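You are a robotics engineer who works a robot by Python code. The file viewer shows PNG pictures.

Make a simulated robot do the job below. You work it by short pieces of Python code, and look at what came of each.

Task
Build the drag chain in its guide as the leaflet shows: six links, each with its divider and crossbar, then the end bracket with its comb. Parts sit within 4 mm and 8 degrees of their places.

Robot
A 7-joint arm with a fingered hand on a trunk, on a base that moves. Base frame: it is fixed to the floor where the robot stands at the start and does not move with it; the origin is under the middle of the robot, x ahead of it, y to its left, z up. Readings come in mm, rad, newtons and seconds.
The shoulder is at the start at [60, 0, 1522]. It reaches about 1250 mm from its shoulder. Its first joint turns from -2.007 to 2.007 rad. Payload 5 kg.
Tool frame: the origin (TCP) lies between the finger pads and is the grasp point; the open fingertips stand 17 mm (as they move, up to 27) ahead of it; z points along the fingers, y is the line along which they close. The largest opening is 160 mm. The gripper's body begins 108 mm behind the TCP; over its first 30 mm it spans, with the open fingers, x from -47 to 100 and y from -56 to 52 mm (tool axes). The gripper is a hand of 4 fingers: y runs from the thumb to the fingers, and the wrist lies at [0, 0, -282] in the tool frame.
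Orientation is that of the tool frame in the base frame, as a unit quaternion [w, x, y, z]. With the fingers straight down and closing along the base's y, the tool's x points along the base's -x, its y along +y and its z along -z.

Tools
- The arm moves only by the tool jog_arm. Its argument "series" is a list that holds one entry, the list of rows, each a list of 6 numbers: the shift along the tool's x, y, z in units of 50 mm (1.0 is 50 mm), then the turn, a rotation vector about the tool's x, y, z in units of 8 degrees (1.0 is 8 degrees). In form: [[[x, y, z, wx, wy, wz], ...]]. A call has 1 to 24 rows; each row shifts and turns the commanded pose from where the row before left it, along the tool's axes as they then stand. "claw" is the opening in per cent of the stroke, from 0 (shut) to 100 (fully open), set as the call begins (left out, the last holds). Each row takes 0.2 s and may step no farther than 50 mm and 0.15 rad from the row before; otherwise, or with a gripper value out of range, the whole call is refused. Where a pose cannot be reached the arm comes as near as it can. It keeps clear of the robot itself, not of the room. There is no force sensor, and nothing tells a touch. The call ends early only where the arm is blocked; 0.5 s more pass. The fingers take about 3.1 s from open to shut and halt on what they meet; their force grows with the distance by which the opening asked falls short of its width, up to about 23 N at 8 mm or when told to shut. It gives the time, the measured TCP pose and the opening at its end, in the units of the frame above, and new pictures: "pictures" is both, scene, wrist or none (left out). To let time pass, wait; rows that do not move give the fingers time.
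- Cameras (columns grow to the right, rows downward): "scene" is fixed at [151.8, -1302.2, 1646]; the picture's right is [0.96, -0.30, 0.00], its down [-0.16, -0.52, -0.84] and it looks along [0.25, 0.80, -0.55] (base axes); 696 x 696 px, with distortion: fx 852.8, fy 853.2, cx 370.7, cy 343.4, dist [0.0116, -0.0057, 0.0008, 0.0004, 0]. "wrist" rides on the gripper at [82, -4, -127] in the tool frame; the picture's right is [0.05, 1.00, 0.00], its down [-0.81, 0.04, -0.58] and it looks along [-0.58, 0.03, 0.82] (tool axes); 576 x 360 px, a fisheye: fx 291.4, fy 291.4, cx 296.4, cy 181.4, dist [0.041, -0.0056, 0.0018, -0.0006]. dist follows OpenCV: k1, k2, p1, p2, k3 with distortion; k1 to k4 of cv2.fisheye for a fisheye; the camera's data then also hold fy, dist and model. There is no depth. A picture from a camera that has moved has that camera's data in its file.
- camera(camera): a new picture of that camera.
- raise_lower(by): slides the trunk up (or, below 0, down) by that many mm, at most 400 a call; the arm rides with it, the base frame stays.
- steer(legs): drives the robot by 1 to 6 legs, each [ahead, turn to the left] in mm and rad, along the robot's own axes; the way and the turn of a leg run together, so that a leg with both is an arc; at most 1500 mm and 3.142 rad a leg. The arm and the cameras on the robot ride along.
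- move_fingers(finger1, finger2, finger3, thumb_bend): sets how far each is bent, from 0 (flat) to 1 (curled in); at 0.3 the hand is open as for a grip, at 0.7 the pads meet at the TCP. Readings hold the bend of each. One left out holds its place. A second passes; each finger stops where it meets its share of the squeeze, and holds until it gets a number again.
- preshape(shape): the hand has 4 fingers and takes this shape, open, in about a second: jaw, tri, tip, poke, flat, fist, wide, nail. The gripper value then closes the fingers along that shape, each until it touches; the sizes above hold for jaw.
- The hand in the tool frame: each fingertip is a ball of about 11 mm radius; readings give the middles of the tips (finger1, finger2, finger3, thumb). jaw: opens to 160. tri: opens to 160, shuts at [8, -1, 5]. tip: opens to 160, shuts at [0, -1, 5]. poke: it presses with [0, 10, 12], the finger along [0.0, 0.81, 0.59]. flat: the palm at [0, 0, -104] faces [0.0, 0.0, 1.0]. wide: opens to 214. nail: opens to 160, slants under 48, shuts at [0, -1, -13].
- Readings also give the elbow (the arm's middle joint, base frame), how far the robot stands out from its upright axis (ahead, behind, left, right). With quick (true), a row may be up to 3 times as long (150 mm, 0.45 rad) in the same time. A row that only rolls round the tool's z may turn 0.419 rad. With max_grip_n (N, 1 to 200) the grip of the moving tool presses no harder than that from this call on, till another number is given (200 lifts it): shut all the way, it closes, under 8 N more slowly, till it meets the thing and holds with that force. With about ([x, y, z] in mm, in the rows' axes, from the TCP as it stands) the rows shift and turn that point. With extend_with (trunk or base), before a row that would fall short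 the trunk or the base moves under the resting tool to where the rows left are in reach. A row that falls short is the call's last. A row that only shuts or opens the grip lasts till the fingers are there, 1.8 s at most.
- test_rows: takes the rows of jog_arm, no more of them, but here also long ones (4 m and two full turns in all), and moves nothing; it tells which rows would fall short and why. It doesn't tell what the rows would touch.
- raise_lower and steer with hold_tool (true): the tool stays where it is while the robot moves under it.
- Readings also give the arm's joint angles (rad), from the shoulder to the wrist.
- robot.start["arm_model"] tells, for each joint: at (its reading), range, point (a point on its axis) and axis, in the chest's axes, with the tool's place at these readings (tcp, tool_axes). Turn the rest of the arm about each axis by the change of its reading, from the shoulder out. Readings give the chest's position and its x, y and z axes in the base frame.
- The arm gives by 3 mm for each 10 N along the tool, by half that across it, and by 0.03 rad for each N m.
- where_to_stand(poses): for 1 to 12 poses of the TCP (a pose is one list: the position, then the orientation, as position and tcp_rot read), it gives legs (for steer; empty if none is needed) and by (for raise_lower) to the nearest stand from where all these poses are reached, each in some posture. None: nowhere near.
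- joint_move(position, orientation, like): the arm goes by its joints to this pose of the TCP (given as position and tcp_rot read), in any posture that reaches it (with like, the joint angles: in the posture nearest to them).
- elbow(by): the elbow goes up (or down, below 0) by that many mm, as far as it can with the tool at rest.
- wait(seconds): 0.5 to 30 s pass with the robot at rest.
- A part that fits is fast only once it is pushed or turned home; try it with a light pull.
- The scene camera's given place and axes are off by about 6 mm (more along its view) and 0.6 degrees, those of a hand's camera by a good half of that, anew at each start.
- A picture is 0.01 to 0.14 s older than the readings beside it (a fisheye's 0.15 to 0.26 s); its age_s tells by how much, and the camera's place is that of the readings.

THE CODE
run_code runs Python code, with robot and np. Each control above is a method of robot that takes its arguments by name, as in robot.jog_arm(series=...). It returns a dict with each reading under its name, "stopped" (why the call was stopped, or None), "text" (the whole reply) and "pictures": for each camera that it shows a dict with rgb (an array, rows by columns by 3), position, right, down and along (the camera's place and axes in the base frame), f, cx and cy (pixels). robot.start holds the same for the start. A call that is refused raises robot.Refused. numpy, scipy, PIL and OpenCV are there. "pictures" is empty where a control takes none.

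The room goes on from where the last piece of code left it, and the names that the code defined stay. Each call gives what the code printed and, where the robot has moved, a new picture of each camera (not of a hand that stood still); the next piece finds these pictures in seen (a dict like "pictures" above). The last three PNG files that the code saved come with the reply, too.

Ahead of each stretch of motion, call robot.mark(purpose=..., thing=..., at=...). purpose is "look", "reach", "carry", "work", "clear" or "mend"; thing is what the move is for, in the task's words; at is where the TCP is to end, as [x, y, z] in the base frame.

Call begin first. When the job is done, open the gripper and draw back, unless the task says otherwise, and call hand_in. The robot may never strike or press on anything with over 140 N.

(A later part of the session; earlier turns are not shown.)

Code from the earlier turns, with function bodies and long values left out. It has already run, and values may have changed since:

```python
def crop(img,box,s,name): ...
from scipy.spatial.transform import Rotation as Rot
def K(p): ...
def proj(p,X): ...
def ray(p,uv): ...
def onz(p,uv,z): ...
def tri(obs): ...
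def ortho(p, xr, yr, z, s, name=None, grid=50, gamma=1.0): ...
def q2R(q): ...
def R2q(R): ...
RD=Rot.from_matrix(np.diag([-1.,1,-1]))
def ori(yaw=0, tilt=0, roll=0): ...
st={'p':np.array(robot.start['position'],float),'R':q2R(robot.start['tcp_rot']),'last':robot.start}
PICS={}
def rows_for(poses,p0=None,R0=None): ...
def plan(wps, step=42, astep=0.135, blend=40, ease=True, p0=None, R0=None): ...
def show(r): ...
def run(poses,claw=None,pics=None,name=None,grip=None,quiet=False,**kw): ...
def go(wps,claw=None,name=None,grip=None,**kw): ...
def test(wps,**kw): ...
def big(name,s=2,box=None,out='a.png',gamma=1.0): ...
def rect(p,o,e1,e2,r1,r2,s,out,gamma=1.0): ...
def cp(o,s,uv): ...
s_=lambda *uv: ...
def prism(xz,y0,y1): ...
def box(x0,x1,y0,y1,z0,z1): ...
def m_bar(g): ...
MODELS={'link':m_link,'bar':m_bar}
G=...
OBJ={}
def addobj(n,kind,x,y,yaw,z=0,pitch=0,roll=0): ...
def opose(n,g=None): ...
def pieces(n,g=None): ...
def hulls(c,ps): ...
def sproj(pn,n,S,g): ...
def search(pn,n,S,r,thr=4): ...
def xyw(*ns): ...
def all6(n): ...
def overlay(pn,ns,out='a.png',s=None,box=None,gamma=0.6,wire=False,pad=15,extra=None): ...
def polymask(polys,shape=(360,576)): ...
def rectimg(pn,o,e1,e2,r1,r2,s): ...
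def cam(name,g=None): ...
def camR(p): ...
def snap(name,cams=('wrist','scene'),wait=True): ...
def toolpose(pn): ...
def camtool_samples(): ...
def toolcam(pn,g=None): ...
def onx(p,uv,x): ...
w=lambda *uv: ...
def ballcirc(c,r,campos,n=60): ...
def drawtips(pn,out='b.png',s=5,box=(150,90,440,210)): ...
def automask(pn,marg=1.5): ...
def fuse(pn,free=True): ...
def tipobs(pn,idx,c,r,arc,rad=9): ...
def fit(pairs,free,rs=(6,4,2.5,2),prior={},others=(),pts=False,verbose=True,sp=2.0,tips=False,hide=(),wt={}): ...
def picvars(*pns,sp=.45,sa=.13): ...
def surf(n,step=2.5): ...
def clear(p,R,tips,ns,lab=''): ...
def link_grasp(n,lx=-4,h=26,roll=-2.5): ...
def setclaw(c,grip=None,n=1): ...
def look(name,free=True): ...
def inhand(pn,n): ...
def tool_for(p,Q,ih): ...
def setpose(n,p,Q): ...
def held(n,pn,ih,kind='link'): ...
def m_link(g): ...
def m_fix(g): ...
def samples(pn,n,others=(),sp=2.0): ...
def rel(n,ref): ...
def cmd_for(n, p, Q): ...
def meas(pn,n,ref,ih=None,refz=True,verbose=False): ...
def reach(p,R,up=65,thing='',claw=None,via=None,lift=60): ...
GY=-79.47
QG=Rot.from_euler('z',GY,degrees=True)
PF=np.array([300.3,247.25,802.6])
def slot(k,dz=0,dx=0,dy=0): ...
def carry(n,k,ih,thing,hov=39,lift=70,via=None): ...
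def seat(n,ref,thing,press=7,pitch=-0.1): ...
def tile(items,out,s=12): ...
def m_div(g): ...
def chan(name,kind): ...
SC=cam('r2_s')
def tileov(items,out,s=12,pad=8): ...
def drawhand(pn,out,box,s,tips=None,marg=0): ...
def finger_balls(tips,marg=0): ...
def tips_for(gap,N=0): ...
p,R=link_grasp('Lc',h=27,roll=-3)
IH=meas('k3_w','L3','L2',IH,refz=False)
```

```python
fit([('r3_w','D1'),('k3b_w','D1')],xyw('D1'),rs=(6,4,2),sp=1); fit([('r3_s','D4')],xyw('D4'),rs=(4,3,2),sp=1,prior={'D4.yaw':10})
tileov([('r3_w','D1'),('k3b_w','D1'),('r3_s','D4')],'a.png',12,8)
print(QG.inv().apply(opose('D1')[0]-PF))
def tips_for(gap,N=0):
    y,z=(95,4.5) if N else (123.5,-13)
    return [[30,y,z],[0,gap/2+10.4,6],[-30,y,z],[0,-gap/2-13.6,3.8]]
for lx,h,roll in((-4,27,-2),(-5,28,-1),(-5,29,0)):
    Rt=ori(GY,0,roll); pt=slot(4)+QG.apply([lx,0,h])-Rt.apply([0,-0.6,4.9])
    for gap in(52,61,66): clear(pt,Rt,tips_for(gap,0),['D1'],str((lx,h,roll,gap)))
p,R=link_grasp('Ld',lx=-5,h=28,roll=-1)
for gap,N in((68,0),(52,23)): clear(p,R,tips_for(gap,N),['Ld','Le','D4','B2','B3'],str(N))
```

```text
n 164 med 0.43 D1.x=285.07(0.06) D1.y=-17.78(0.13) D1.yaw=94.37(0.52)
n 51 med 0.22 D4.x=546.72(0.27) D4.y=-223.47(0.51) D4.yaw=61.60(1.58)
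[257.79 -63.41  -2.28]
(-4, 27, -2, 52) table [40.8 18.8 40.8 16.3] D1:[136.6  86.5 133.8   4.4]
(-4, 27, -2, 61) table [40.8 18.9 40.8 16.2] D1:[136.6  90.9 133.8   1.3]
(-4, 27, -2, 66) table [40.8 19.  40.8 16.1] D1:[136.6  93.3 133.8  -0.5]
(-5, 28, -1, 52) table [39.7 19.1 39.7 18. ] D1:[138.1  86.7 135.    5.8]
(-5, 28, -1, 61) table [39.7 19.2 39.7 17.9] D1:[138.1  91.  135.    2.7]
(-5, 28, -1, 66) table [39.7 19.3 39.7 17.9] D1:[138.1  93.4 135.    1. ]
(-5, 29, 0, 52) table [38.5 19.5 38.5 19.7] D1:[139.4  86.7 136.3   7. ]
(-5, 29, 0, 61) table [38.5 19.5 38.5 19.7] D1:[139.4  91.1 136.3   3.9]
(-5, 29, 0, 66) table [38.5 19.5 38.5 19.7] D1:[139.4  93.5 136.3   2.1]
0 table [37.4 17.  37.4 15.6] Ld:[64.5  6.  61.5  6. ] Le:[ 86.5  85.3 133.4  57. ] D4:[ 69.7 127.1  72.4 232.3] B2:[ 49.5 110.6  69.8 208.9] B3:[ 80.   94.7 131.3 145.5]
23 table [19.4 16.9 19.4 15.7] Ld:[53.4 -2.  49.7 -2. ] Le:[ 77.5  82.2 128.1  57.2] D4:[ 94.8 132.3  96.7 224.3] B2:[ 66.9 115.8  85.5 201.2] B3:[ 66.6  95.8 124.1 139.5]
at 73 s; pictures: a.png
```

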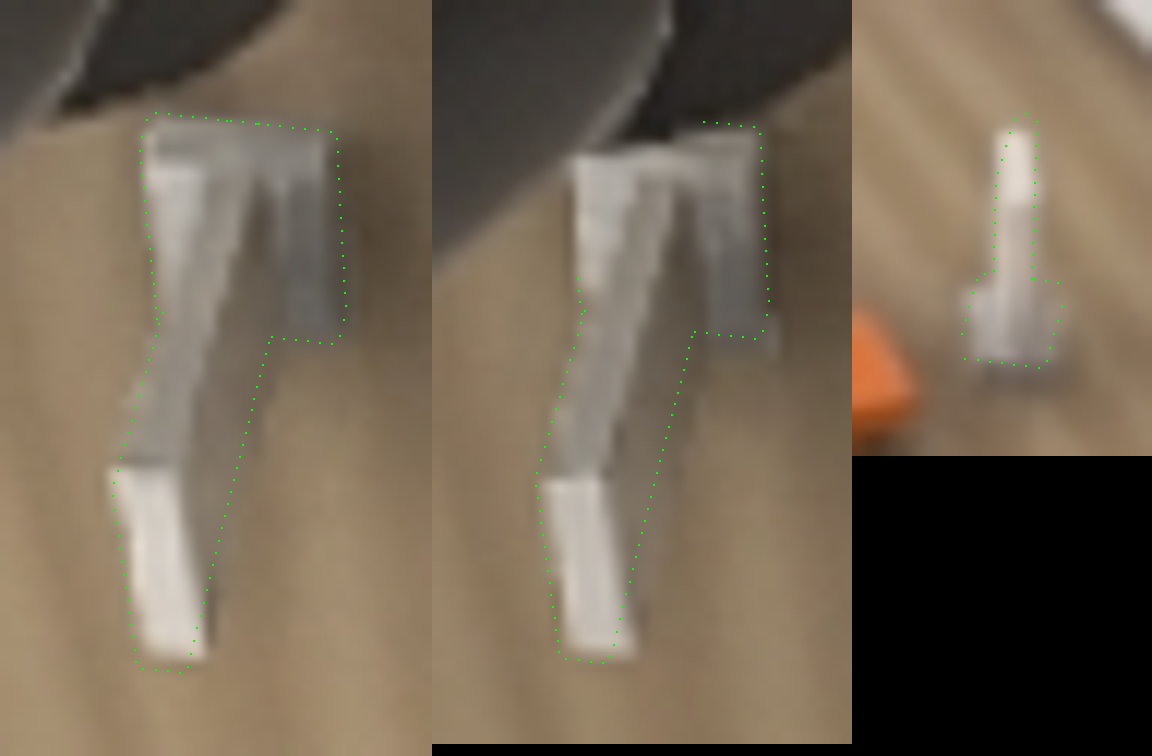

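```python
p,R=link_grasp('Ld',lx=-5.5,h=28,roll=0.5)
reach(p,R,thing='link 4')
r=robot.move_fingers(finger1=0.0,finger2=0.66,finger3=0.0,thumb_bend=0.66); st['last']=r; print(r['bend'],r['fingertips'],r['finger_gap'],r['time'])
look('g4'); print(st['last']['bend'],st['last']['fingertips'],st['last']['finger_gap'])
addobj('L4','link',G['Ld.x'],G['Ld.y'],G['Ld.yaw'],z=1); fit([('g4_w','L4')],all6('L4'),rs=(6,4,3,2))
IH=inhand('g4_w','L4'); print(IH[0],(RD.inv()*IH[1]).as_euler('ZYX',degrees=True))
overlay('g4_w',['L4'],'a.png',pad=30)
```

```text
t 77.1 pos [ 500.9 -424.2  833. ] err [ 1.95 -0.57 -0.21] rot err(deg, base) [ 0.06  0.16 -0.16] gap 69.2 stopped None
[0.0, 0.53, 0.0, 0.64] [[30.0, 126.1, -16.0], [-0.2, 43.0, 8.8], [-29.7, 125.7, -17.4], [-0.5, -30.4, 7.1]] 145.7 78.2
[0.0, 0.53, 0.0, 0.64] [[30.0, 126.1, -16.0], [-0.2, 43.0, 8.8], [-29.7, 125.7, -17.4], [-0.5, -30.4, 7.1]] 145.8
n 92 med 0.21 L4.x=504.52(0.42) L4.y=-423.09(0.23) L4.z=1.74(0.84) L4.yaw=-13.18(0.22) L4.pitch=-11.84(2.29) L4.roll=0.74(0.71)
[-4.24  1.51 32.39] [  0.97 -11.87   1.12]
at 79 s; pictures: scene, wrist, a.png
```

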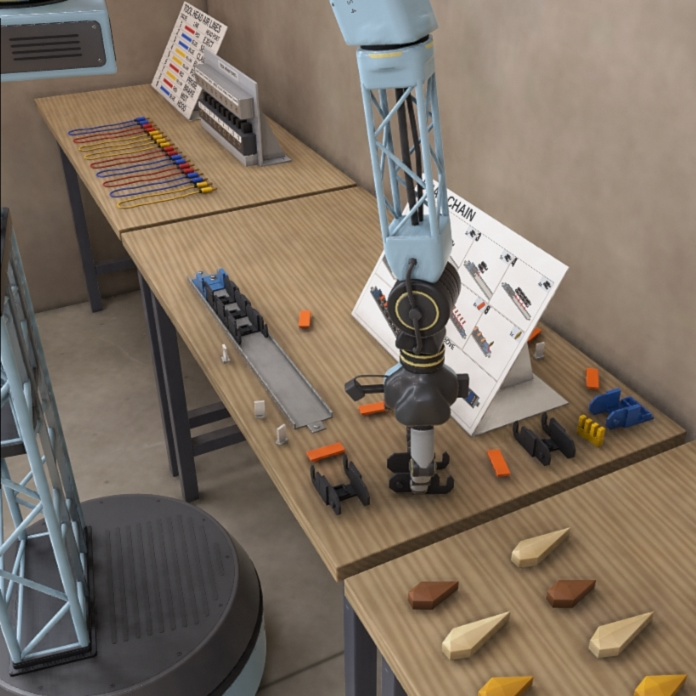

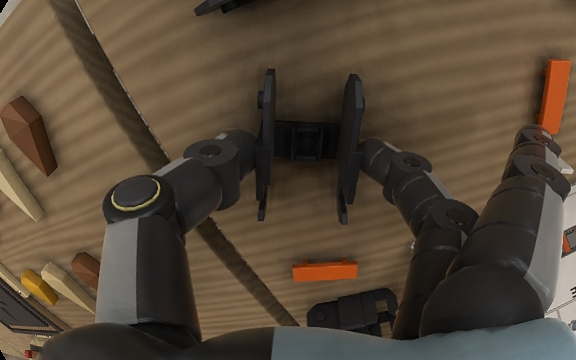

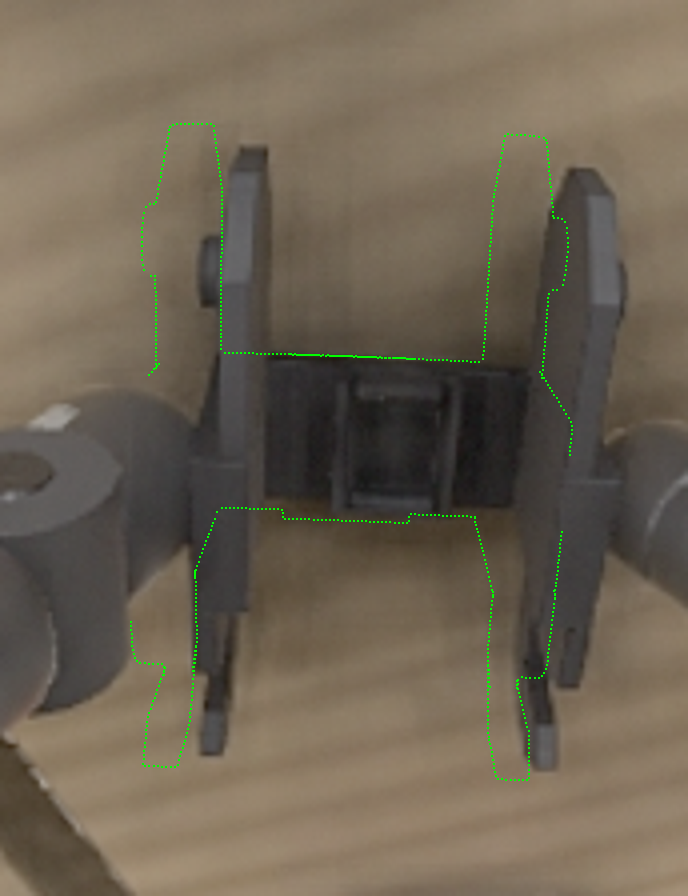

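```python
held('L4','g4_w',(np.array([-4.5,6.8,33.]),RD*Rot.from_euler('ZYX',[0,0,0.5],degrees=True))); fit([('g4_w','L4')],all6('L4'),rs=(5,4,3,2))
IH=inhand('g4_w','L4'); print(IH[0],(RD.inv()*IH[1]).as_euler('ZYX',degrees=True))
tp,tR=tool_for(slot(4),QG,IH); clear(tp,tR,st['last']['fingertips'],['D1'])
if abs(IH[0][1]-6.8)<2 and (RD.inv()*IH[1]).magnitude()<0.06:
    carry('L4',4,IH,'link 4')
    look('k4'); setpose('L3',slot(3),QG)
    IH=meas('k4_w','L4','L3',IH,refz=False)
    overlay('k4_w',['L4','L3'],'a.png',pad=20); print(st['last']['fingertips'])
```

```text
n 298 med 0.23 L4.x=506.68(0.09) L4.y=-416.41(0.05) L4.z=-1.20(0.16) L4.yaw=-14.27(0.05) L4.pitch=0.09(0.23) L4.roll=-0.11(0.13)
[-4.7   8.54 35.28] [-0.05  0.06  0.26]
 table [42.3 17.9 43.8 18. ] D1:[133.8  84.  130.6   5.2]
t 82.1 pos [337.8   6.3 877.6] err [1.19 0.85 2.08] rot err(deg, base) [ 0.   -0.01  0.14] gap 145.6 stopped None
rel [62.24  0.24 38.71] [ 0.02  0.47 -0.3 ] inhand [-4.49  8.7  35.54] [-0.09  0.42 -0.18] ref [334.95  64.54 802.6 ] -79.66
[[30.0, 126.1, -16.0], [-0.2, 43.0, 8.8], [-29.7, 125.7, -17.4], [-0.5, -30.4, 7.1]]
at 83 s; pictures: scene, wrist, a.png
```

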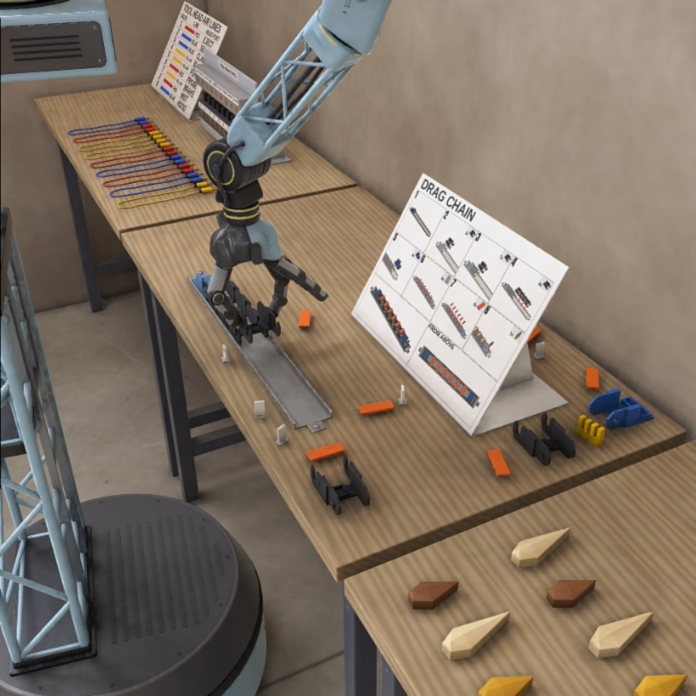

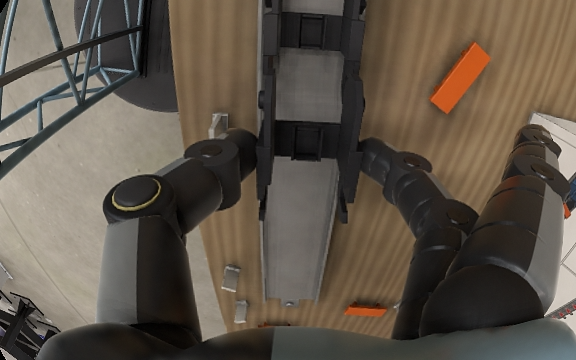

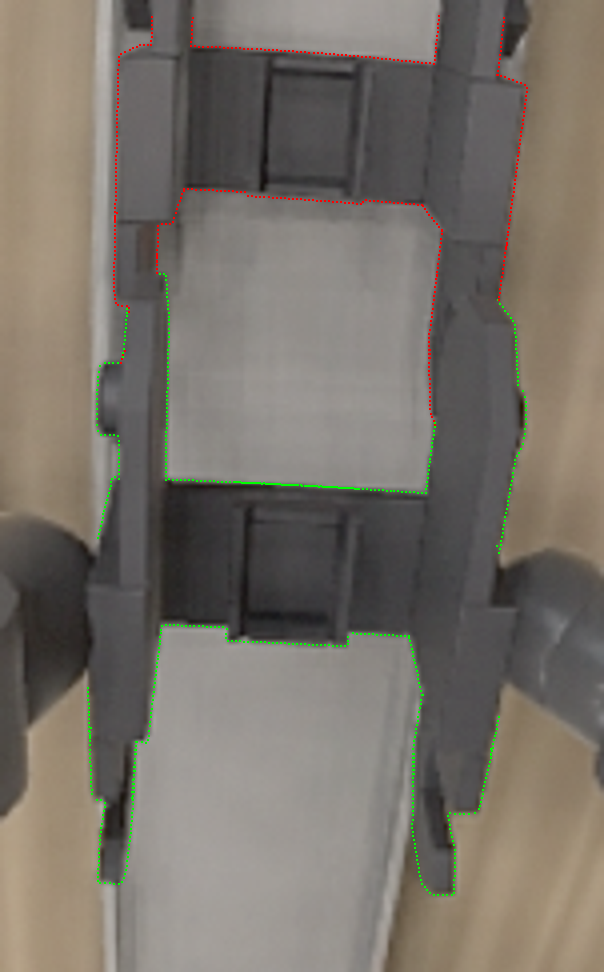

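```python
ph,Rh=seat('L4','L3','link 4',press=3)
look('k4b',free=False); meas('k4b_w','L4','L3',IH)
if abs(rel('L4','L3')[0][2])<1.2:
    robot.mark(purpose='clear',thing='link 4',at=(st['p']+[0,0,50]).tolist())
    r=robot.move_fingers(finger2=0.48,thumb_bend=0.605); st['last']=r; print(r['bend'],r['fingertips'])
    look('r4'); meas('r4_w','L4','L3'); print(st['last']['fingertips'])
    overlay('r4_w',['L4','L3','D1'],'a.png',pad=30)
```

```text
t 84.5 pos [335.9   7.6 838.8] err [-0.29  1.64  4.65] rot err(deg, base) [0.23 0.12 0.4 ] gap 145.5 stopped None
rel [61.85 -0.04  0.65] [ 0.25  0.26 -0.06] inhand [-4.3   8.82 34.55] [-0.04  0.64  0.2 ] ref [334.53  65.2  803.43] -79.78
[0.0, 0.48, 0.0, 0.6] [[30.0, 126.1, -16.0], [-0.2, 53.4, 7.3], [-29.7, 125.7, -17.4], [0.0, -33.5, 5.3]]
rel [62.02 -0.05  0.47] [ 0.01  0.16 -0.11] inhand [-4.43  8.97 31.97] [-0.11  0.57  0.32] ref [335.33  64.43 802.63] -79.97
[[30.0, 126.1, -16.0], [0.1, 54.4, 6.3], [-29.7, 125.7, -17.4], [0.0, -33.5, 5.3]]
at 87 s; pictures: scene, wrist, a.png
```

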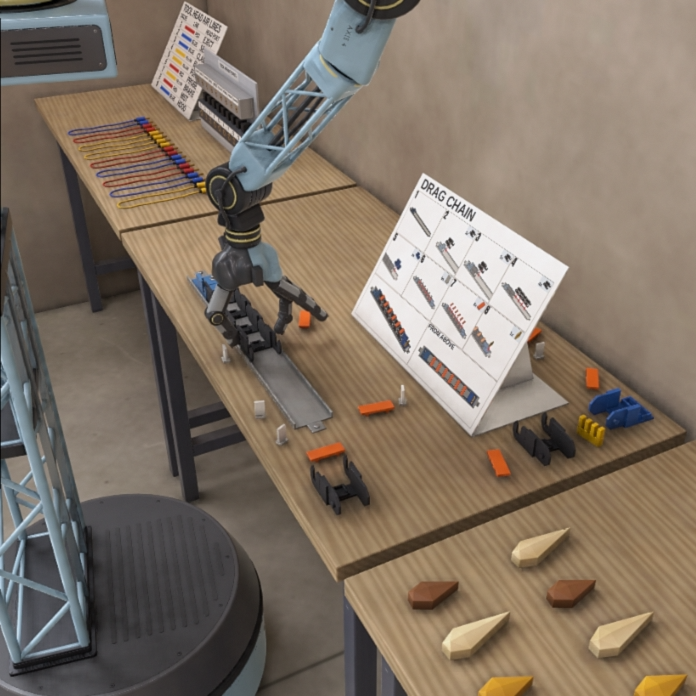

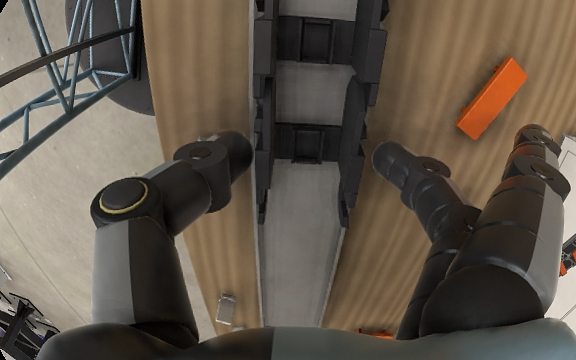

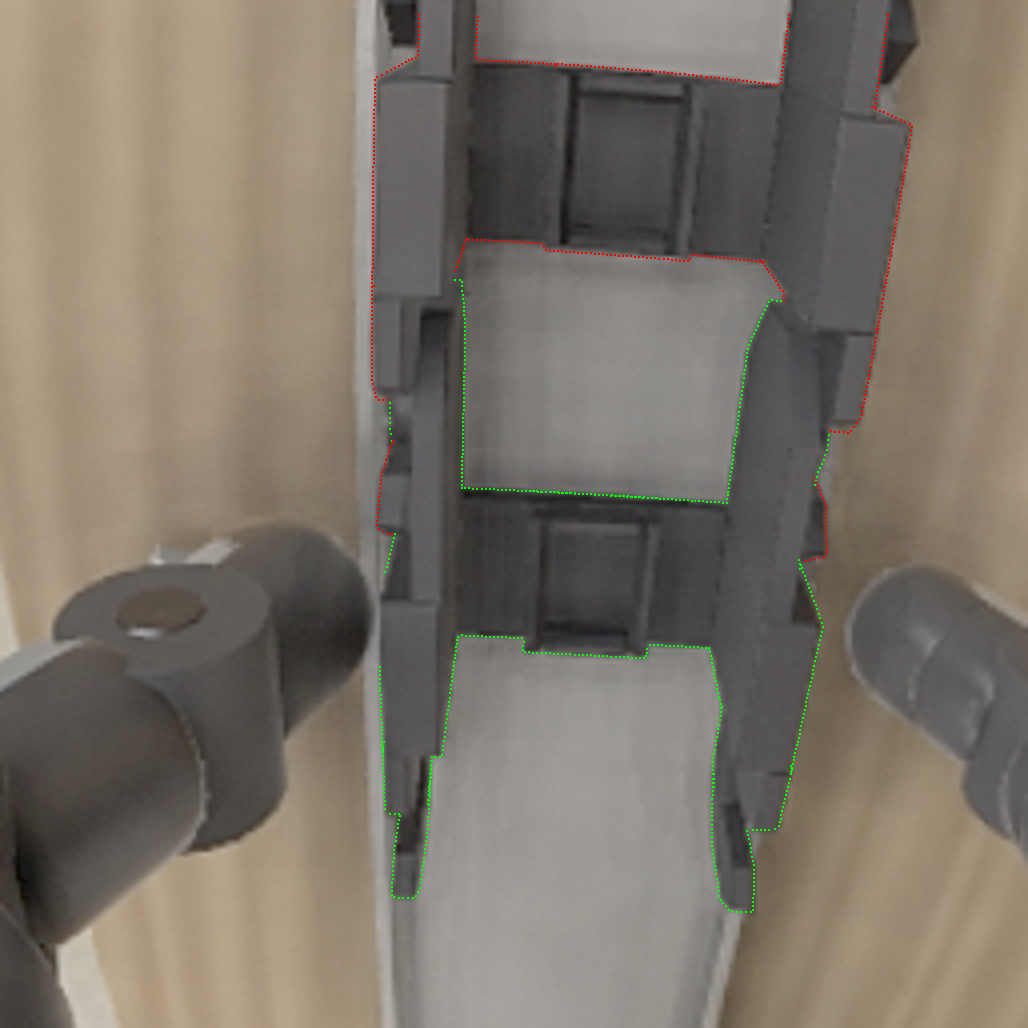

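```python
fit([('r4_s','Le')],xyw('Le'),rs=(3,2)); fit([('r4_s','Lf')],xyw('Lf'),rs=(3,2))
p,R=link_grasp('Le',h=26,roll=-2)
for gap,N in((70,0),(52,23)): clear(p,R,tips_for(gap,N),['Le','D3','B3'],str(N))
a=st['p']+[0,0,65]; mid=(0.5*(a+p+[0,0,65]),ori(-170,0,-1))
test([(a,st['R']),mid,(p+[0,0,65],R),(p,R)])
go([(st['p']+[0,0,28],st['R'])],step=14,ease=False)
reach(p,R,thing='link 5',via=[mid],claw=44,lift=40)
print(st['last']['elbow'],st['last']['joint angles'],st['last']['fingertips'])
```

```text
n 130 med 0.13 Le.x=388.97(0.10) Le.y=-410.60(0.21) Le.yaw=98.74(0.19)
n 127 med 0.13 Lf.x=716.82(0.13) Lf.y=-401.31(0.23) Lf.yaw=96.55(0.22)
0 table [37.5 15.8 37.5 12.7] Le:[63.2  7.  60.4  7. ] D3:[175.7 134.9 121.6 155.5] B3:[135.4  77.4  98.8  69. ]
23 table [19.1 15.5 19.1 13.1] Le:[52.5 -2.  48.8 -2. ] D3:[171.5 134.7 115.4 151.8] B3:[126.9  74.5  86.7  68.8]
every row is in reach
fingertips at the last pose, as now bent (base frame): [[270.0, -462.0, 853.0], [336.0, -422.0, 828.0], [261.0, -403.0, 854.0], [422.0, -409.0, 826.0]]
t 87.4 pos [336.4   5.5 863.7] err [ 0.21 -0.46  1.55] rot err(deg, base) [0.21 0.28 0.15] gap 149.3 stopped None
t 94.3 pos [ 389.4 -414.2  831.3] err [0.24 0.42 0.06] rot err(deg, base) [-0.   -0.05  0.18] gap 69.8 stopped None
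[135.8, -492.3, 1484.7] [1.468, 1.573, 0.627, 1.778, 1.306, -0.691, 0.283] [[29.3, 124.2, -15.9], [-0.5, 45.9, 6.2], [-30.1, 124.2, -15.2], [-0.1, -47.2, 5.3]]
at 94 s; pictures: scene, wrist
```

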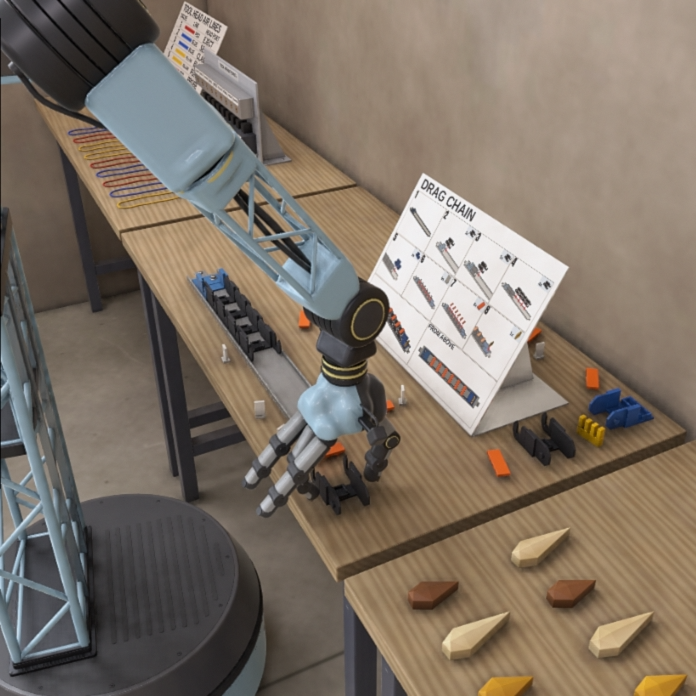

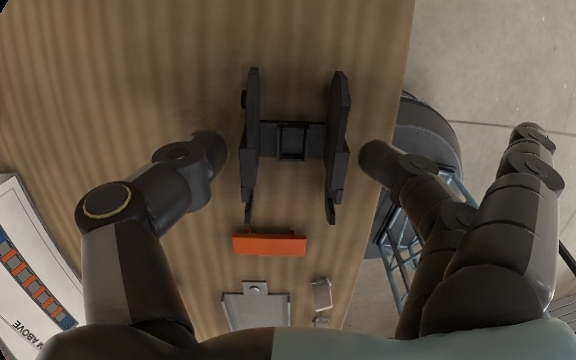

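```python
IH0=(np.array([-4.,-0.9,30.6]),RD*Rot.from_euler('ZYX',[0,0.3,-2.1],degrees=True))
def grab(n,pn,ih0=IH0,kind='link',claw=27):
    setclaw(claw); look(pn); held(n,pn+'_w',ih0,kind); fit([(pn+'_w',n)],all6(n),rs=(6,4,3,2))
    ih=inhand(pn+'_w',n); print(ih[0],(RD.inv()*ih[1]).as_euler('ZYX',degrees=True)); overlay(pn+'_w',[n],'b.png',pad=20); return ih
IH=grab('L5','g5')
assert np.linalg.norm(IH[0]-IH0[0])<4 and (IH0[1].inv()*IH[1]).magnitude()<0.05
mid=(0.5*(st['p']+slot(5,31))+[0,0,68],ori(-170,0,-2))
carry('L5',5,IH,'link 5',via=[mid])
look('k5'); setpose('L4',slot(4),QG)
IH=meas('k5_w','L5','L4',IH,refz=False)
overlay('k5_w',['L5','L4'],'a.png',pad=20)
```

```text
claw 27 t 95.6 gap 50.5 tips [0.1, 35.2, 6.5] [0.3, -36.8, 3.5] None
n 312 med 0.21 L5.x=388.58(0.05) L5.y=-411.27(0.09) L5.z=0.37(0.15) L5.yaw=98.50(0.05) L5.pitch=1.10(0.23) L5.roll=-0.20(0.12)
[-3.68 -0.47 30.23] [-0.37  0.98 -2.2 ]
t 102.5 pos [356.4 -53.6 871.6] err [0.81 1.03 1.24] rot err(deg, base) [ 0.11  0.18 -0.01] gap 50.5 stopped None
rel [62.3  -0.48 38.47] [-0.01  0.15 -0.15] inhand [-3.54 -0.46 30.04] [-0.38  0.96 -2.2 ] ref [346.67   3.72 802.6 ] -79.38
at 103 s; pictures: scene, wrist, b.png, a.png
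```

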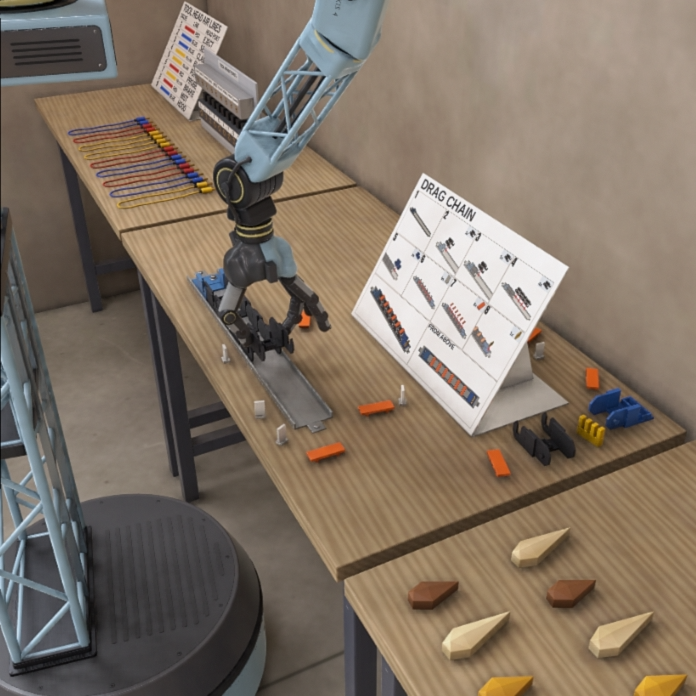

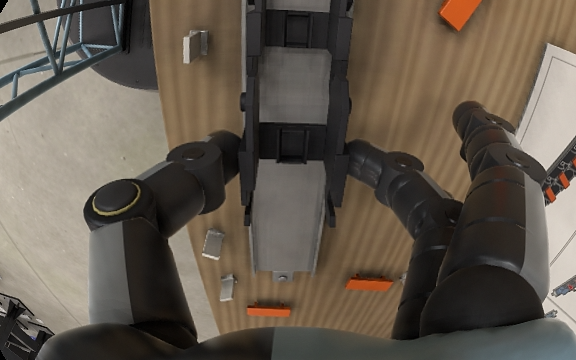

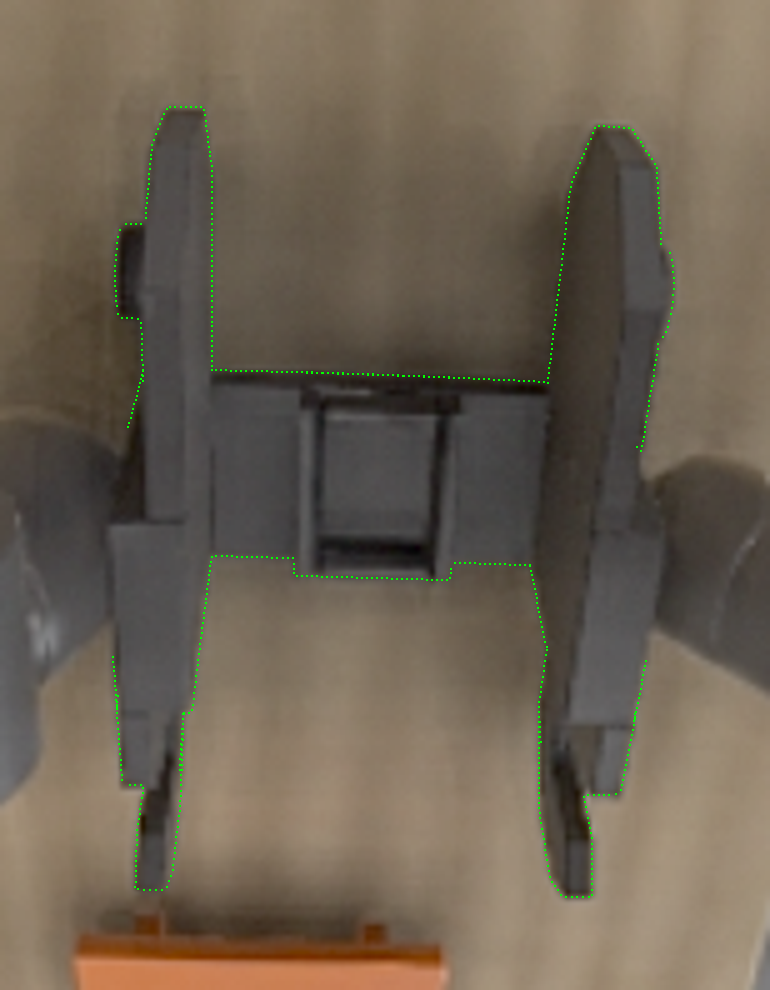

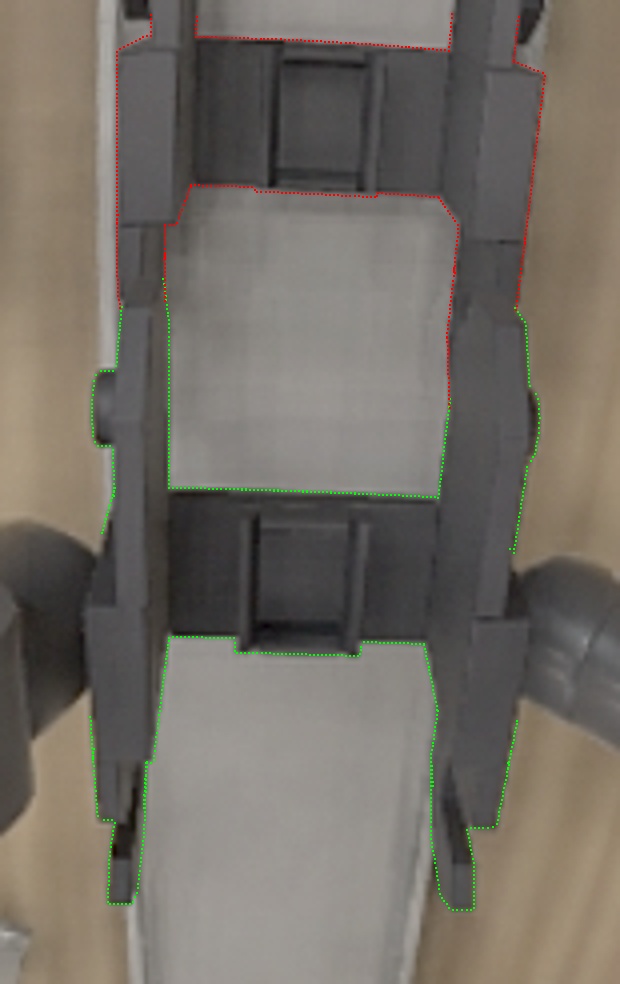

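```python
ph,Rh=seat('L5','L4','link 5',press=4)
look('k5b',free=False); meas('k5b_w','L5','L4',IH)
if abs(rel('L5','L4')[0][2])<1.2:
    robot.mark(purpose='clear',thing='link 5',at=(st['p']+[0,0,50]).tolist())
    setclaw(42); look('r5'); meas('r5_w','L5','L4')
def m_comb(g):
    L=g['cL']/2;t=g['cT']/2; w=g['cW']; sp=(2*L-w)/3
    return [box(-t,t,-L,L,0,g['cB'])]+[box(-t,t,-L+i*sp,-L+i*sp+w,0,g['cH']) for i in range(4)]
def m_brk(g):
    ps=m_link(g); m=g['m']; out=[]
    for o in(0,6): out+=[ps[o],ps[o+4],ps[o+5]]
    out.append(box(-m,m,-g['yi']-1,g['yi']+1,0,g['fl'])); out.append(box(m-1,g['eL'],-g['eW'],g['eW'],0,g['eh'])); out.append(box(g['e_0'],g['e_1'],-g['esw'],g['esw'],0,g['esh']))
    return out
MODELS['comb']=m_comb; MODELS['brk']=m_brk
G.update(cL=46.,cT=8.,cW=8.,cB=15.,cH=34.,eL=42.,eW=28.,eh=4.,e_0=22.,e_1=37.,esw=27.,esh=11.)
X=onz(SC,(589.5,437),800)[0]; addobj('C','comb',X[0],X[1],15); addobj('E','brk',868,-372,10)
fit([('r5_s','C')],xyw('C'),rs=(5,3,2),sp=1); fit([('r5_s','E')],xyw('E'),rs=(8,5,3,2),sp=1)
fit([('r5_s','C'),('l1_w','C'),('s0_w','C')],xyw('C')+['cL','cT','cW','cB','cH'],rs=(3,2,2),sp=1,prior={k:3. for k in ['cL','cT','cW','cB','cH']})
ES=['eL','eW','eh','e_0','e_1','esw','esh']
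fit([('r5_s','E')],xyw('E')+ES,rs=(3,2,2),sp=1,prior={k:3. for k in ES})
tileov([('r5_s','C'),('l1_w','C'),('r5_s','E'),('l1_w','E')],'a.png',12,6)
```

```text
t 104.9 pos [354.9 -52.5 833.5] err [-1.15  1.6   5.22] rot err(deg, base) [-0.28  0.22 -0.03] gap 50.7 stopped None
rel [61.88 -0.73  0.46] [-0.17 -0.33 -0.33] inhand [-3.41 -0.31 29.59] [-0.47  1.04 -2.15] ref [345.89   3.64 803.1 ] -79.62
claw 42 t 106.9 gap 66.8 tips [-0.3, 44.2, 6.8] [-0.5, -45.7, 3.2] None
rel [62.02 -0.69  0.23] [-0.14  0.2  -0.36] inhand [-3.63 -0.3  26.61] [-0.51  1.48 -2.18] ref [346.21   3.94 802.3 ] -79.6
n 119 med 0.37 C.x=794.91(0.20) C.y=-402.37(0.29) C.yaw=11.81(0.62)
n 180 med 0.44 E.x=874.51(0.25) E.y=-365.12(0.18) E.yaw=9.02(0.34)
n 288 med 0.51 C.x=794.92(0.21) C.y=-402.81(0.23) C.yaw=11.40(0.71) cL=47.05(0.43) cT=7.19(0.49) cW=7.20(0.87) cB=16.08(1.30) cH=29.87(0.41)
n 187 med 0.18 E.x=872.86(0.23) E.y=-365.06(0.21) E.yaw=8.28(0.35) eL=44.12(1.14) eW=28.39(0.41) eh=4.24(1.09) e_0=22.00(3.00) e_1=40.85(0.63) esw=26.06(0.53) esh=10.23(0.59)
at 107 s; pictures: scene, wrist, a.png
```

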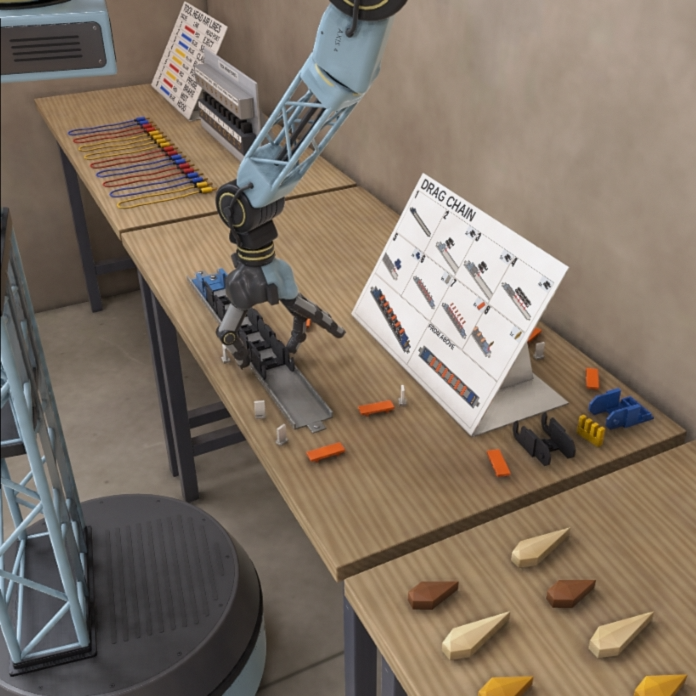

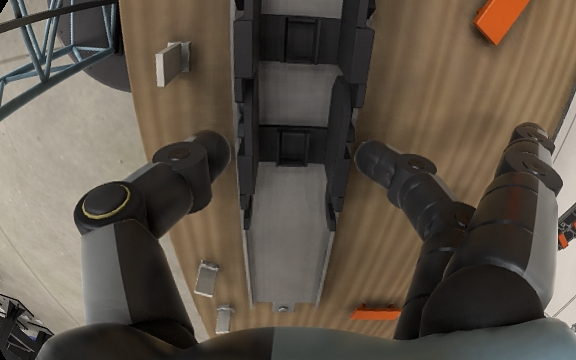

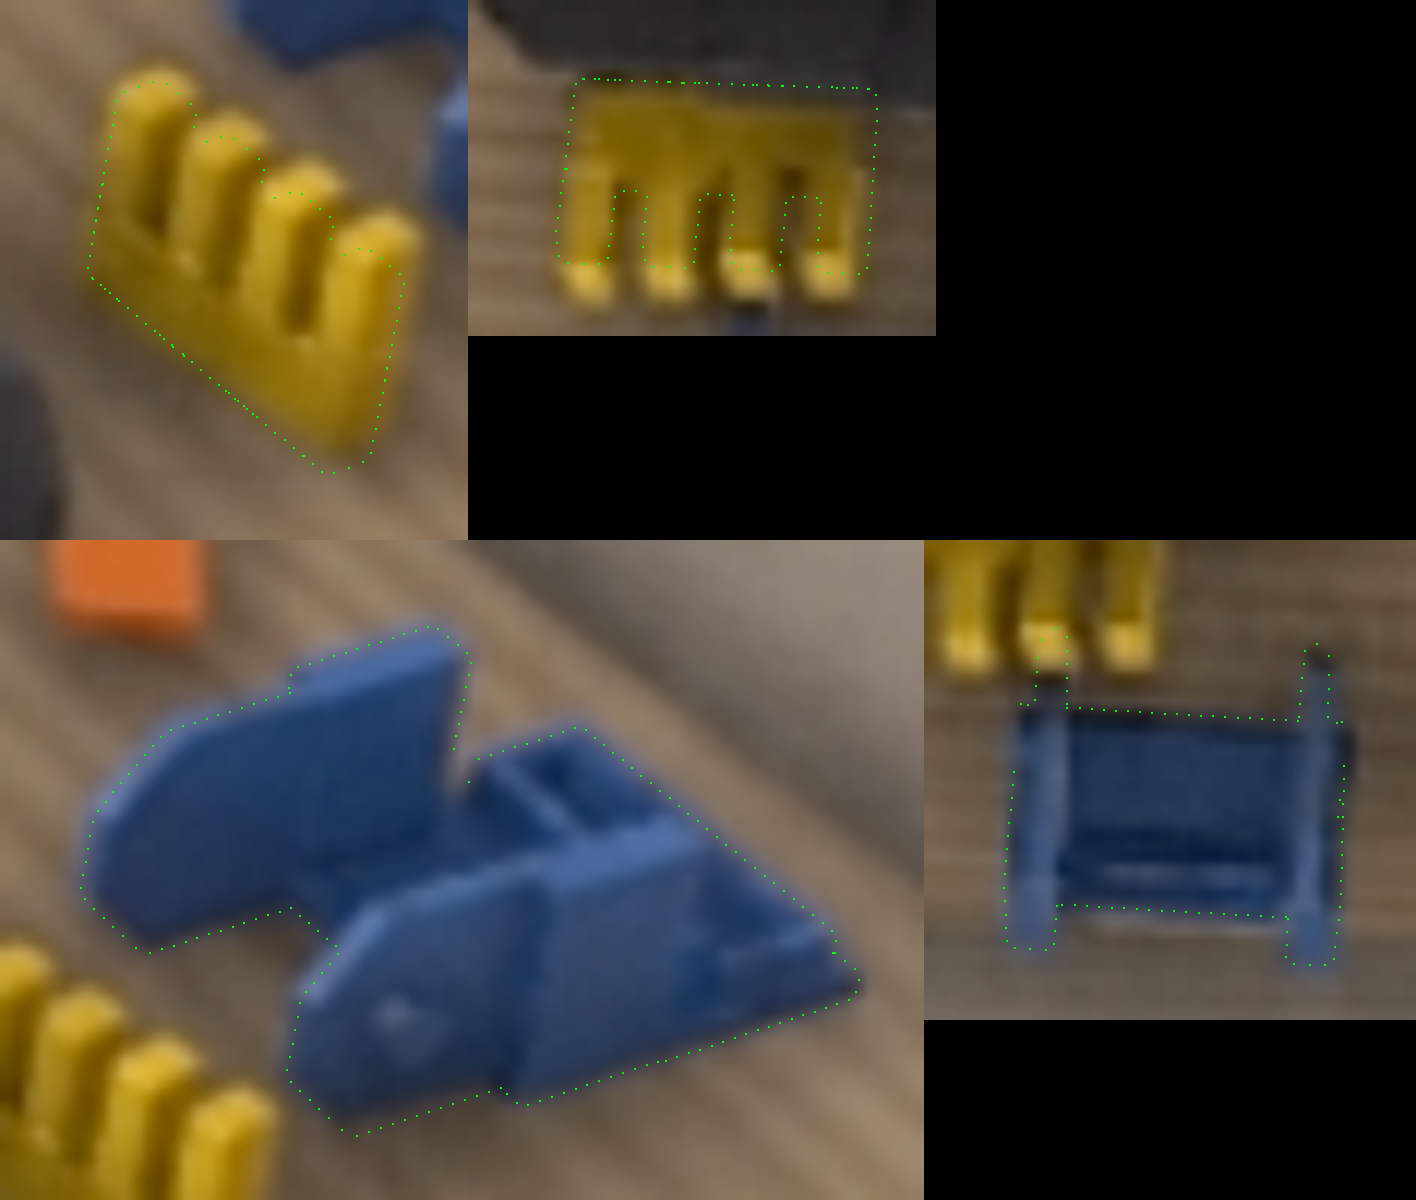

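```python
_chan3=chan
def chan(name,kind):
    a=PICS[name]['rgb'].astype(float)
    if kind=='comb': return a[...,1]-1.2*a[...,2]
    if kind=='brk': return a[...,2]-a[...,0]
    return _chan3(name,kind)
G.update(cH=33.,cL=44.,cT=7.); 
fit([('r5_s','C'),('l1_w','C'),('s0_w','C')],xyw('C')+['cL','cT','cW','cB','cH'],rs=(3,2,2),sp=1,prior={k:3. for k in ['cL','cT','cW','cB','cH']})
fit([('r5_s','E'),('l1_w','E')],xyw('E')+ES,rs=(3,2,2),sp=1,prior={k:3. for k in ES})
SC=cam('r5_s')
cA=onz(SC,(471.5,435),800.5)[0]; cB=onz(SC,(351.5,313.5),800.5)[0]; cC=onz(SC,(567.5,402),801)[0]; print(cA,cB,cC,np.linalg.norm(cB-cA))
LU=(cB-cA)/np.linalg.norm(cB-cA); LB=np.array([LU[1],-LU[0],0])
def hit(p,uv,o,n): d=ray(p,uv)[0]; return p['position']+d*((o-p['position'])@n)/(d@n)
tA=hit(SC,(568.5,267),cA,LU); LV=(tA-cA)/np.linalg.norm(tA-cA); LN=np.cross(LV,LU); tB=hit(SC,(422.5,173),cA,LN); print(tA,tB,np.linalg.norm(tA-cA),LV)
print('support foot',onz(SC,(533,379),802),'table corner',onz(SC,(685,430),800),onz(SC,(560,333),800),onz(SC,(356,185),800))
def m_leaf(g):
    a=[cA,cB,cB+tA-cA,tA]; sl=np.array(a+[x-5*LN for x in a]); sl[4:6,2]=800
    b=[cA,cB,cB+cC-cA,cC]; bs=np.array(b+[x+[0,0,2] for x in b])
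    return [sl-[0,0,G['zt']],bs-[0,0,G['zt']]]
MODELS['leaf']=m_leaf; addobj('LF','leaf',0,0,0)
def body_balls():
    B=[]
    for x in(-22,22):
        for y in(-28,0,28):
            for z in(-128,-150): B.append((np.array([x,y,z]),31))
    B.append((np.array([-52,0,-122.]),14)); B.append((np.array([-52,0,-145.]),14))
    for z in(-175,-195,-215,-235): B.append((np.array([0,0,z]),42))
    B.append((np.array([0,0,-282.]),72))
    B+= [(np.array([84,-4,-131.]),23),(np.array([62,-4,-140.]),14)]
    return B
SURF={}
def clear(p,R,tips,ns,lab=''):
    B=finger_balls(tips); nf=len(B); B=B+body_balls(); C=np.array([b[0] for b in B]); r=np.array([b[1] for b in B]); C=p+R.apply(C); o=[]
    from scipy.spatial import cKDTree
    for n in ns:
        if OBJ[n] in('leaf','wall'):
            if n not in SURF: SURF[n]=cKDTree(surf(n,4))
            T=SURF[n]
        else: T=cKDTree(surf(n,1.5))
        d=T.query(C)[0]-r; f=d[:nf].reshape(4,-1).min(1); b=d[nf:]
        o.append('%s:%s palm %.0f wrist %.0f cam %.0f'%(n,f.round(1),b[:14].min(),b[14:19].min(),b[19:].min()) if OBJ[n] in('leaf','wall') else '%s:%s'%(n,f.round(1)))
    print(lab,'table',(C[:nf,2]-r[:nf]-800.3).reshape(4,-1).min(1).round(1),' '.join(o))
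p,R=link_grasp('Lf',h=26,roll=-2)
for gap,N in((67,0),(52,23)): clear(p,R,tips_for(gap,N),['Lf','C','B4','LF'],str(N))
for dz in(40,80,120): clear(p+[0,0,dz],R,tips_for(67),['LF'],str(dz))
overlay('r5_s',['LF','C','E'],'a.png',wire=True,box=(330,150,696,470),s=3.5)
```

```text
n 375 med 0.25 C.x=795.15(0.16) C.y=-403.11(0.12) C.yaw=19.30(0.60) cL=43.90(0.29) cT=6.68(0.40) cW=5.52(0.24) cB=15.61(0.64) cH=34.17(0.31)
n 292 med 0.15 E.x=872.91(0.21) E.y=-364.58(0.15) E.yaw=7.00(0.28) eL=44.68(0.84) eW=27.69(0.37) eh=4.80(0.88) e_0=22.00(3.00) e_1=39.86(0.64) esw=26.16(0.59) esh=11.96(0.51)
[ 622.87 -340.72  800.5 ] [545.16  74.09 800.5 ] [ 809.54 -307.09  801.  ] 422.02779321125155
[ 770.65 -313.03 1062.62] [ 692.33  102.1  1061.69] 302.1820370899564 [0.49 0.09 0.87]
support foot [[ 783.57 -231.4   802.  ]] table corner [[ 953.75 -426.89  800.  ]] [[ 900.91 -107.28  800.  ]] [[736.37 695.63 800.  ]]
0 table [37.2 15.5 37.2 12.5] Lf:[63.2  5.5 60.4  5.5] C:[139.9 103.9 135.5   3.6] B4:[ 30.2  22.4  37.5 108.1] LF:[96.7 62.8 40.9 70.5] palm 15 wrist 41 cam 130
23 table [18.8 15.2 18.8 12.8] Lf:[52.5 -2.  48.8 -2. ] C:[137.6  96.4 132.8   9.3] B4:[  6.9  26.8   9.2 100.8] LF:[96.  62.9 39.9 70.5] palm 15 wrist 41 cam 130
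40 table [77.2 55.5 77.2 52.5] LF:[104.5  65.6  54.   64.2] palm 21 wrist 52 cam 133
80 table [117.2  95.5 117.2  92.5] LF:[114.8  69.5  69.7  62.3] palm 33 wrist 63 cam 138
120 table [157.2 135.5 157.2 132.5] LF:[127.2  76.9  86.8  63.5] palm 42 wrist 79 cam 146
at 107 s; pictures: a.png
```

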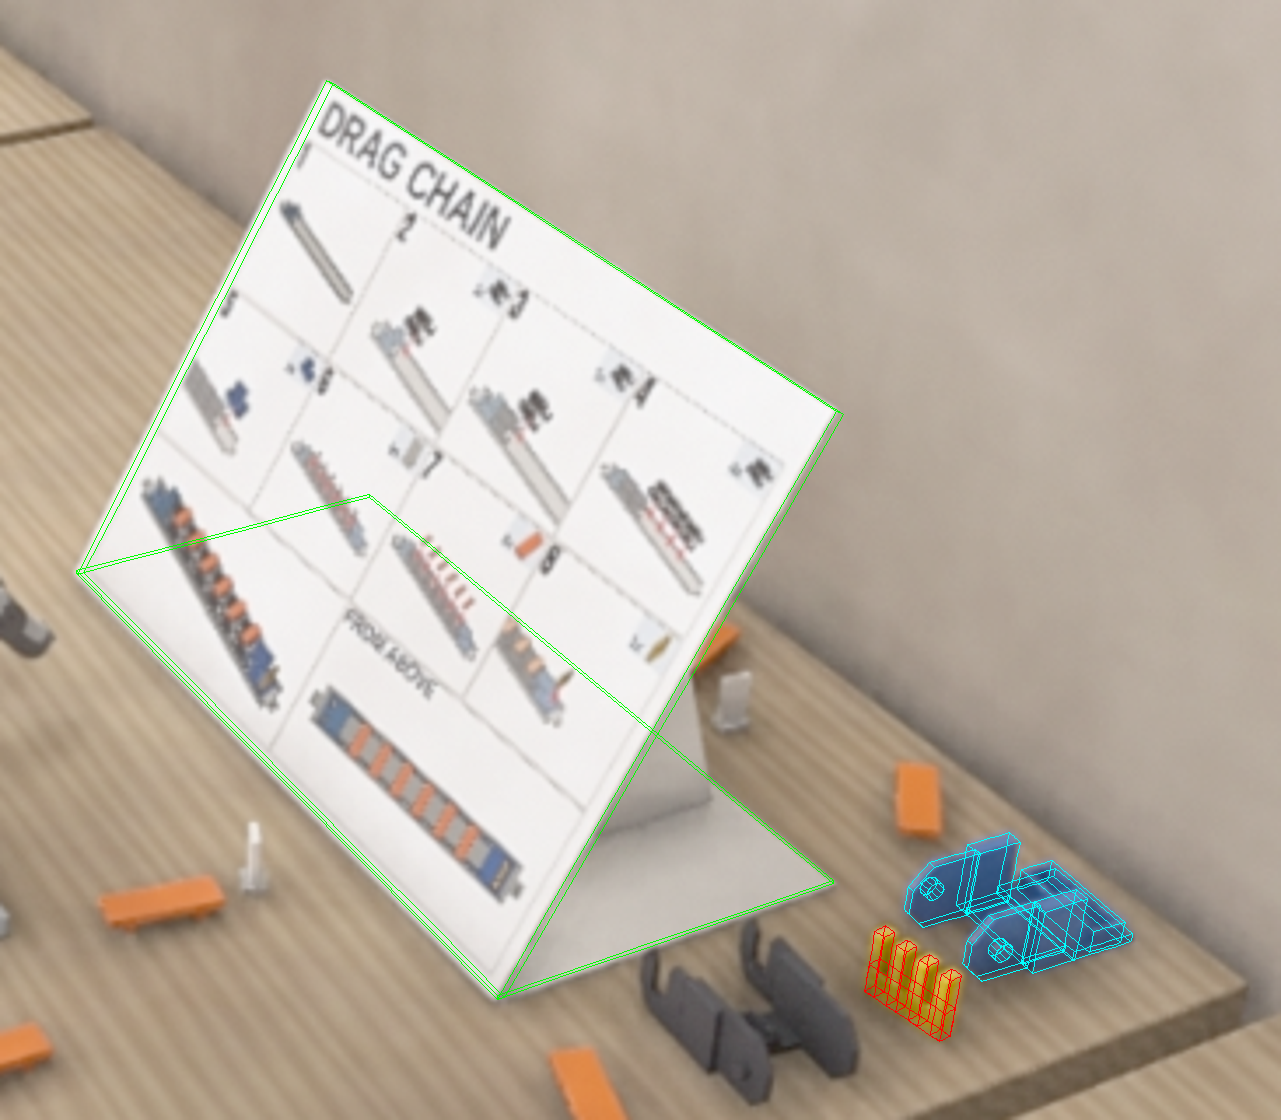

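```python
from scipy.spatial import cKDTree
def pathclear(poses,tips,ns,extra=None):
    B=finger_balls(tips)+body_balls()+(extra or []); C=np.array([b[0] for b in B]); r=np.array([b[1] for b in B]); o=[]
    for n in ns:
        if OBJ[n] in('leaf','wall'):
            if n not in SURF: SURF[n]=cKDTree(surf(n,4))
            T=SURF[n]
        else: T=cKDTree(surf(n,2.5))
        d=np.array([(T.query(p+R.apply(C))[0]-r) for p,R in poses]); i,j=np.unravel_index(d.argmin(),d.shape); o.append('%s %.0f (row %d/%d, ball %s)'%(n,d.min(),i,len(poses),C[j].round()))
    print('; '.join(o))
p,R=link_grasp('Lf',h=28,roll=0.5)
for sh in(0,1.5):
    clear(p+R.apply([0,sh,0]),R,tips_for(67,0),['Lf','C','B4','LF'],str(sh))
clear(p,R,tips_for(52,1),['Lf','C','B4','LF'])
hv=p+[0,0,50]
W=[(st['p']+[0,0,68],st['R']),((490,-330,905),ori(-175)),((650,-425,900),ori(-245)),(hv+[0,0,15],R),(hv,R)]
PL=plan(W,blend=40); pathclear(PL,tips_for(67),['LF','C','D4','Lf','E']); test(W)
```

```text
0 table [33.8 15.5 33.8 16.5] Lf:[64.2  5.4 61.2  5.4] C:[143.3 103.9 138.8   6.6] B4:[ 27.7  22.1  35.5 108.6] LF:[97.8 62.8 43.1 67.8] palm 15 wrist 46 cam 130
1.5 table [33.8 15.5 33.8 16.5] Lf:[65.2  6.9 62.2  3.9] C:[144.5 105.3 140.    7.8] B4:[ 28.5  21.   36.3 107.2] LF:[98.1 62.7 43.8 67.2] palm 15 wrist 46 cam 130
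 table [16.6 15.6 16.6 16.5] Lf:[53.1 -2.1 49.5 -2.1] C:[140.4  96.4 135.7  11.8] B4:[  4.8  26.4   7.3 101.3] LF:[96.3 62.9 39.4 67.8] palm 15 wrist 46 cam 130
LF 28 (row 27/28, ball [ -52.    0. -122.]); C 39 (row 27/28, ball [  0. -47.   4.]); D4 75 (row 7/28, ball [ 30. 124. -13.]); Lf 34 (row 27/28, ball [ 0. 44.  6.]); E 73 (row 27/28, ball [  0. -47.   4.])
every row is in reach
fingertips at the last pose, as now bent (base frame): [[596.0, -448.0, 898.0], [673.0, -409.0, 877.0], [590.0, -389.0, 898.0], [762.0, -399.0, 880.0]]
at 107 s; pictures: scene, wrist
```

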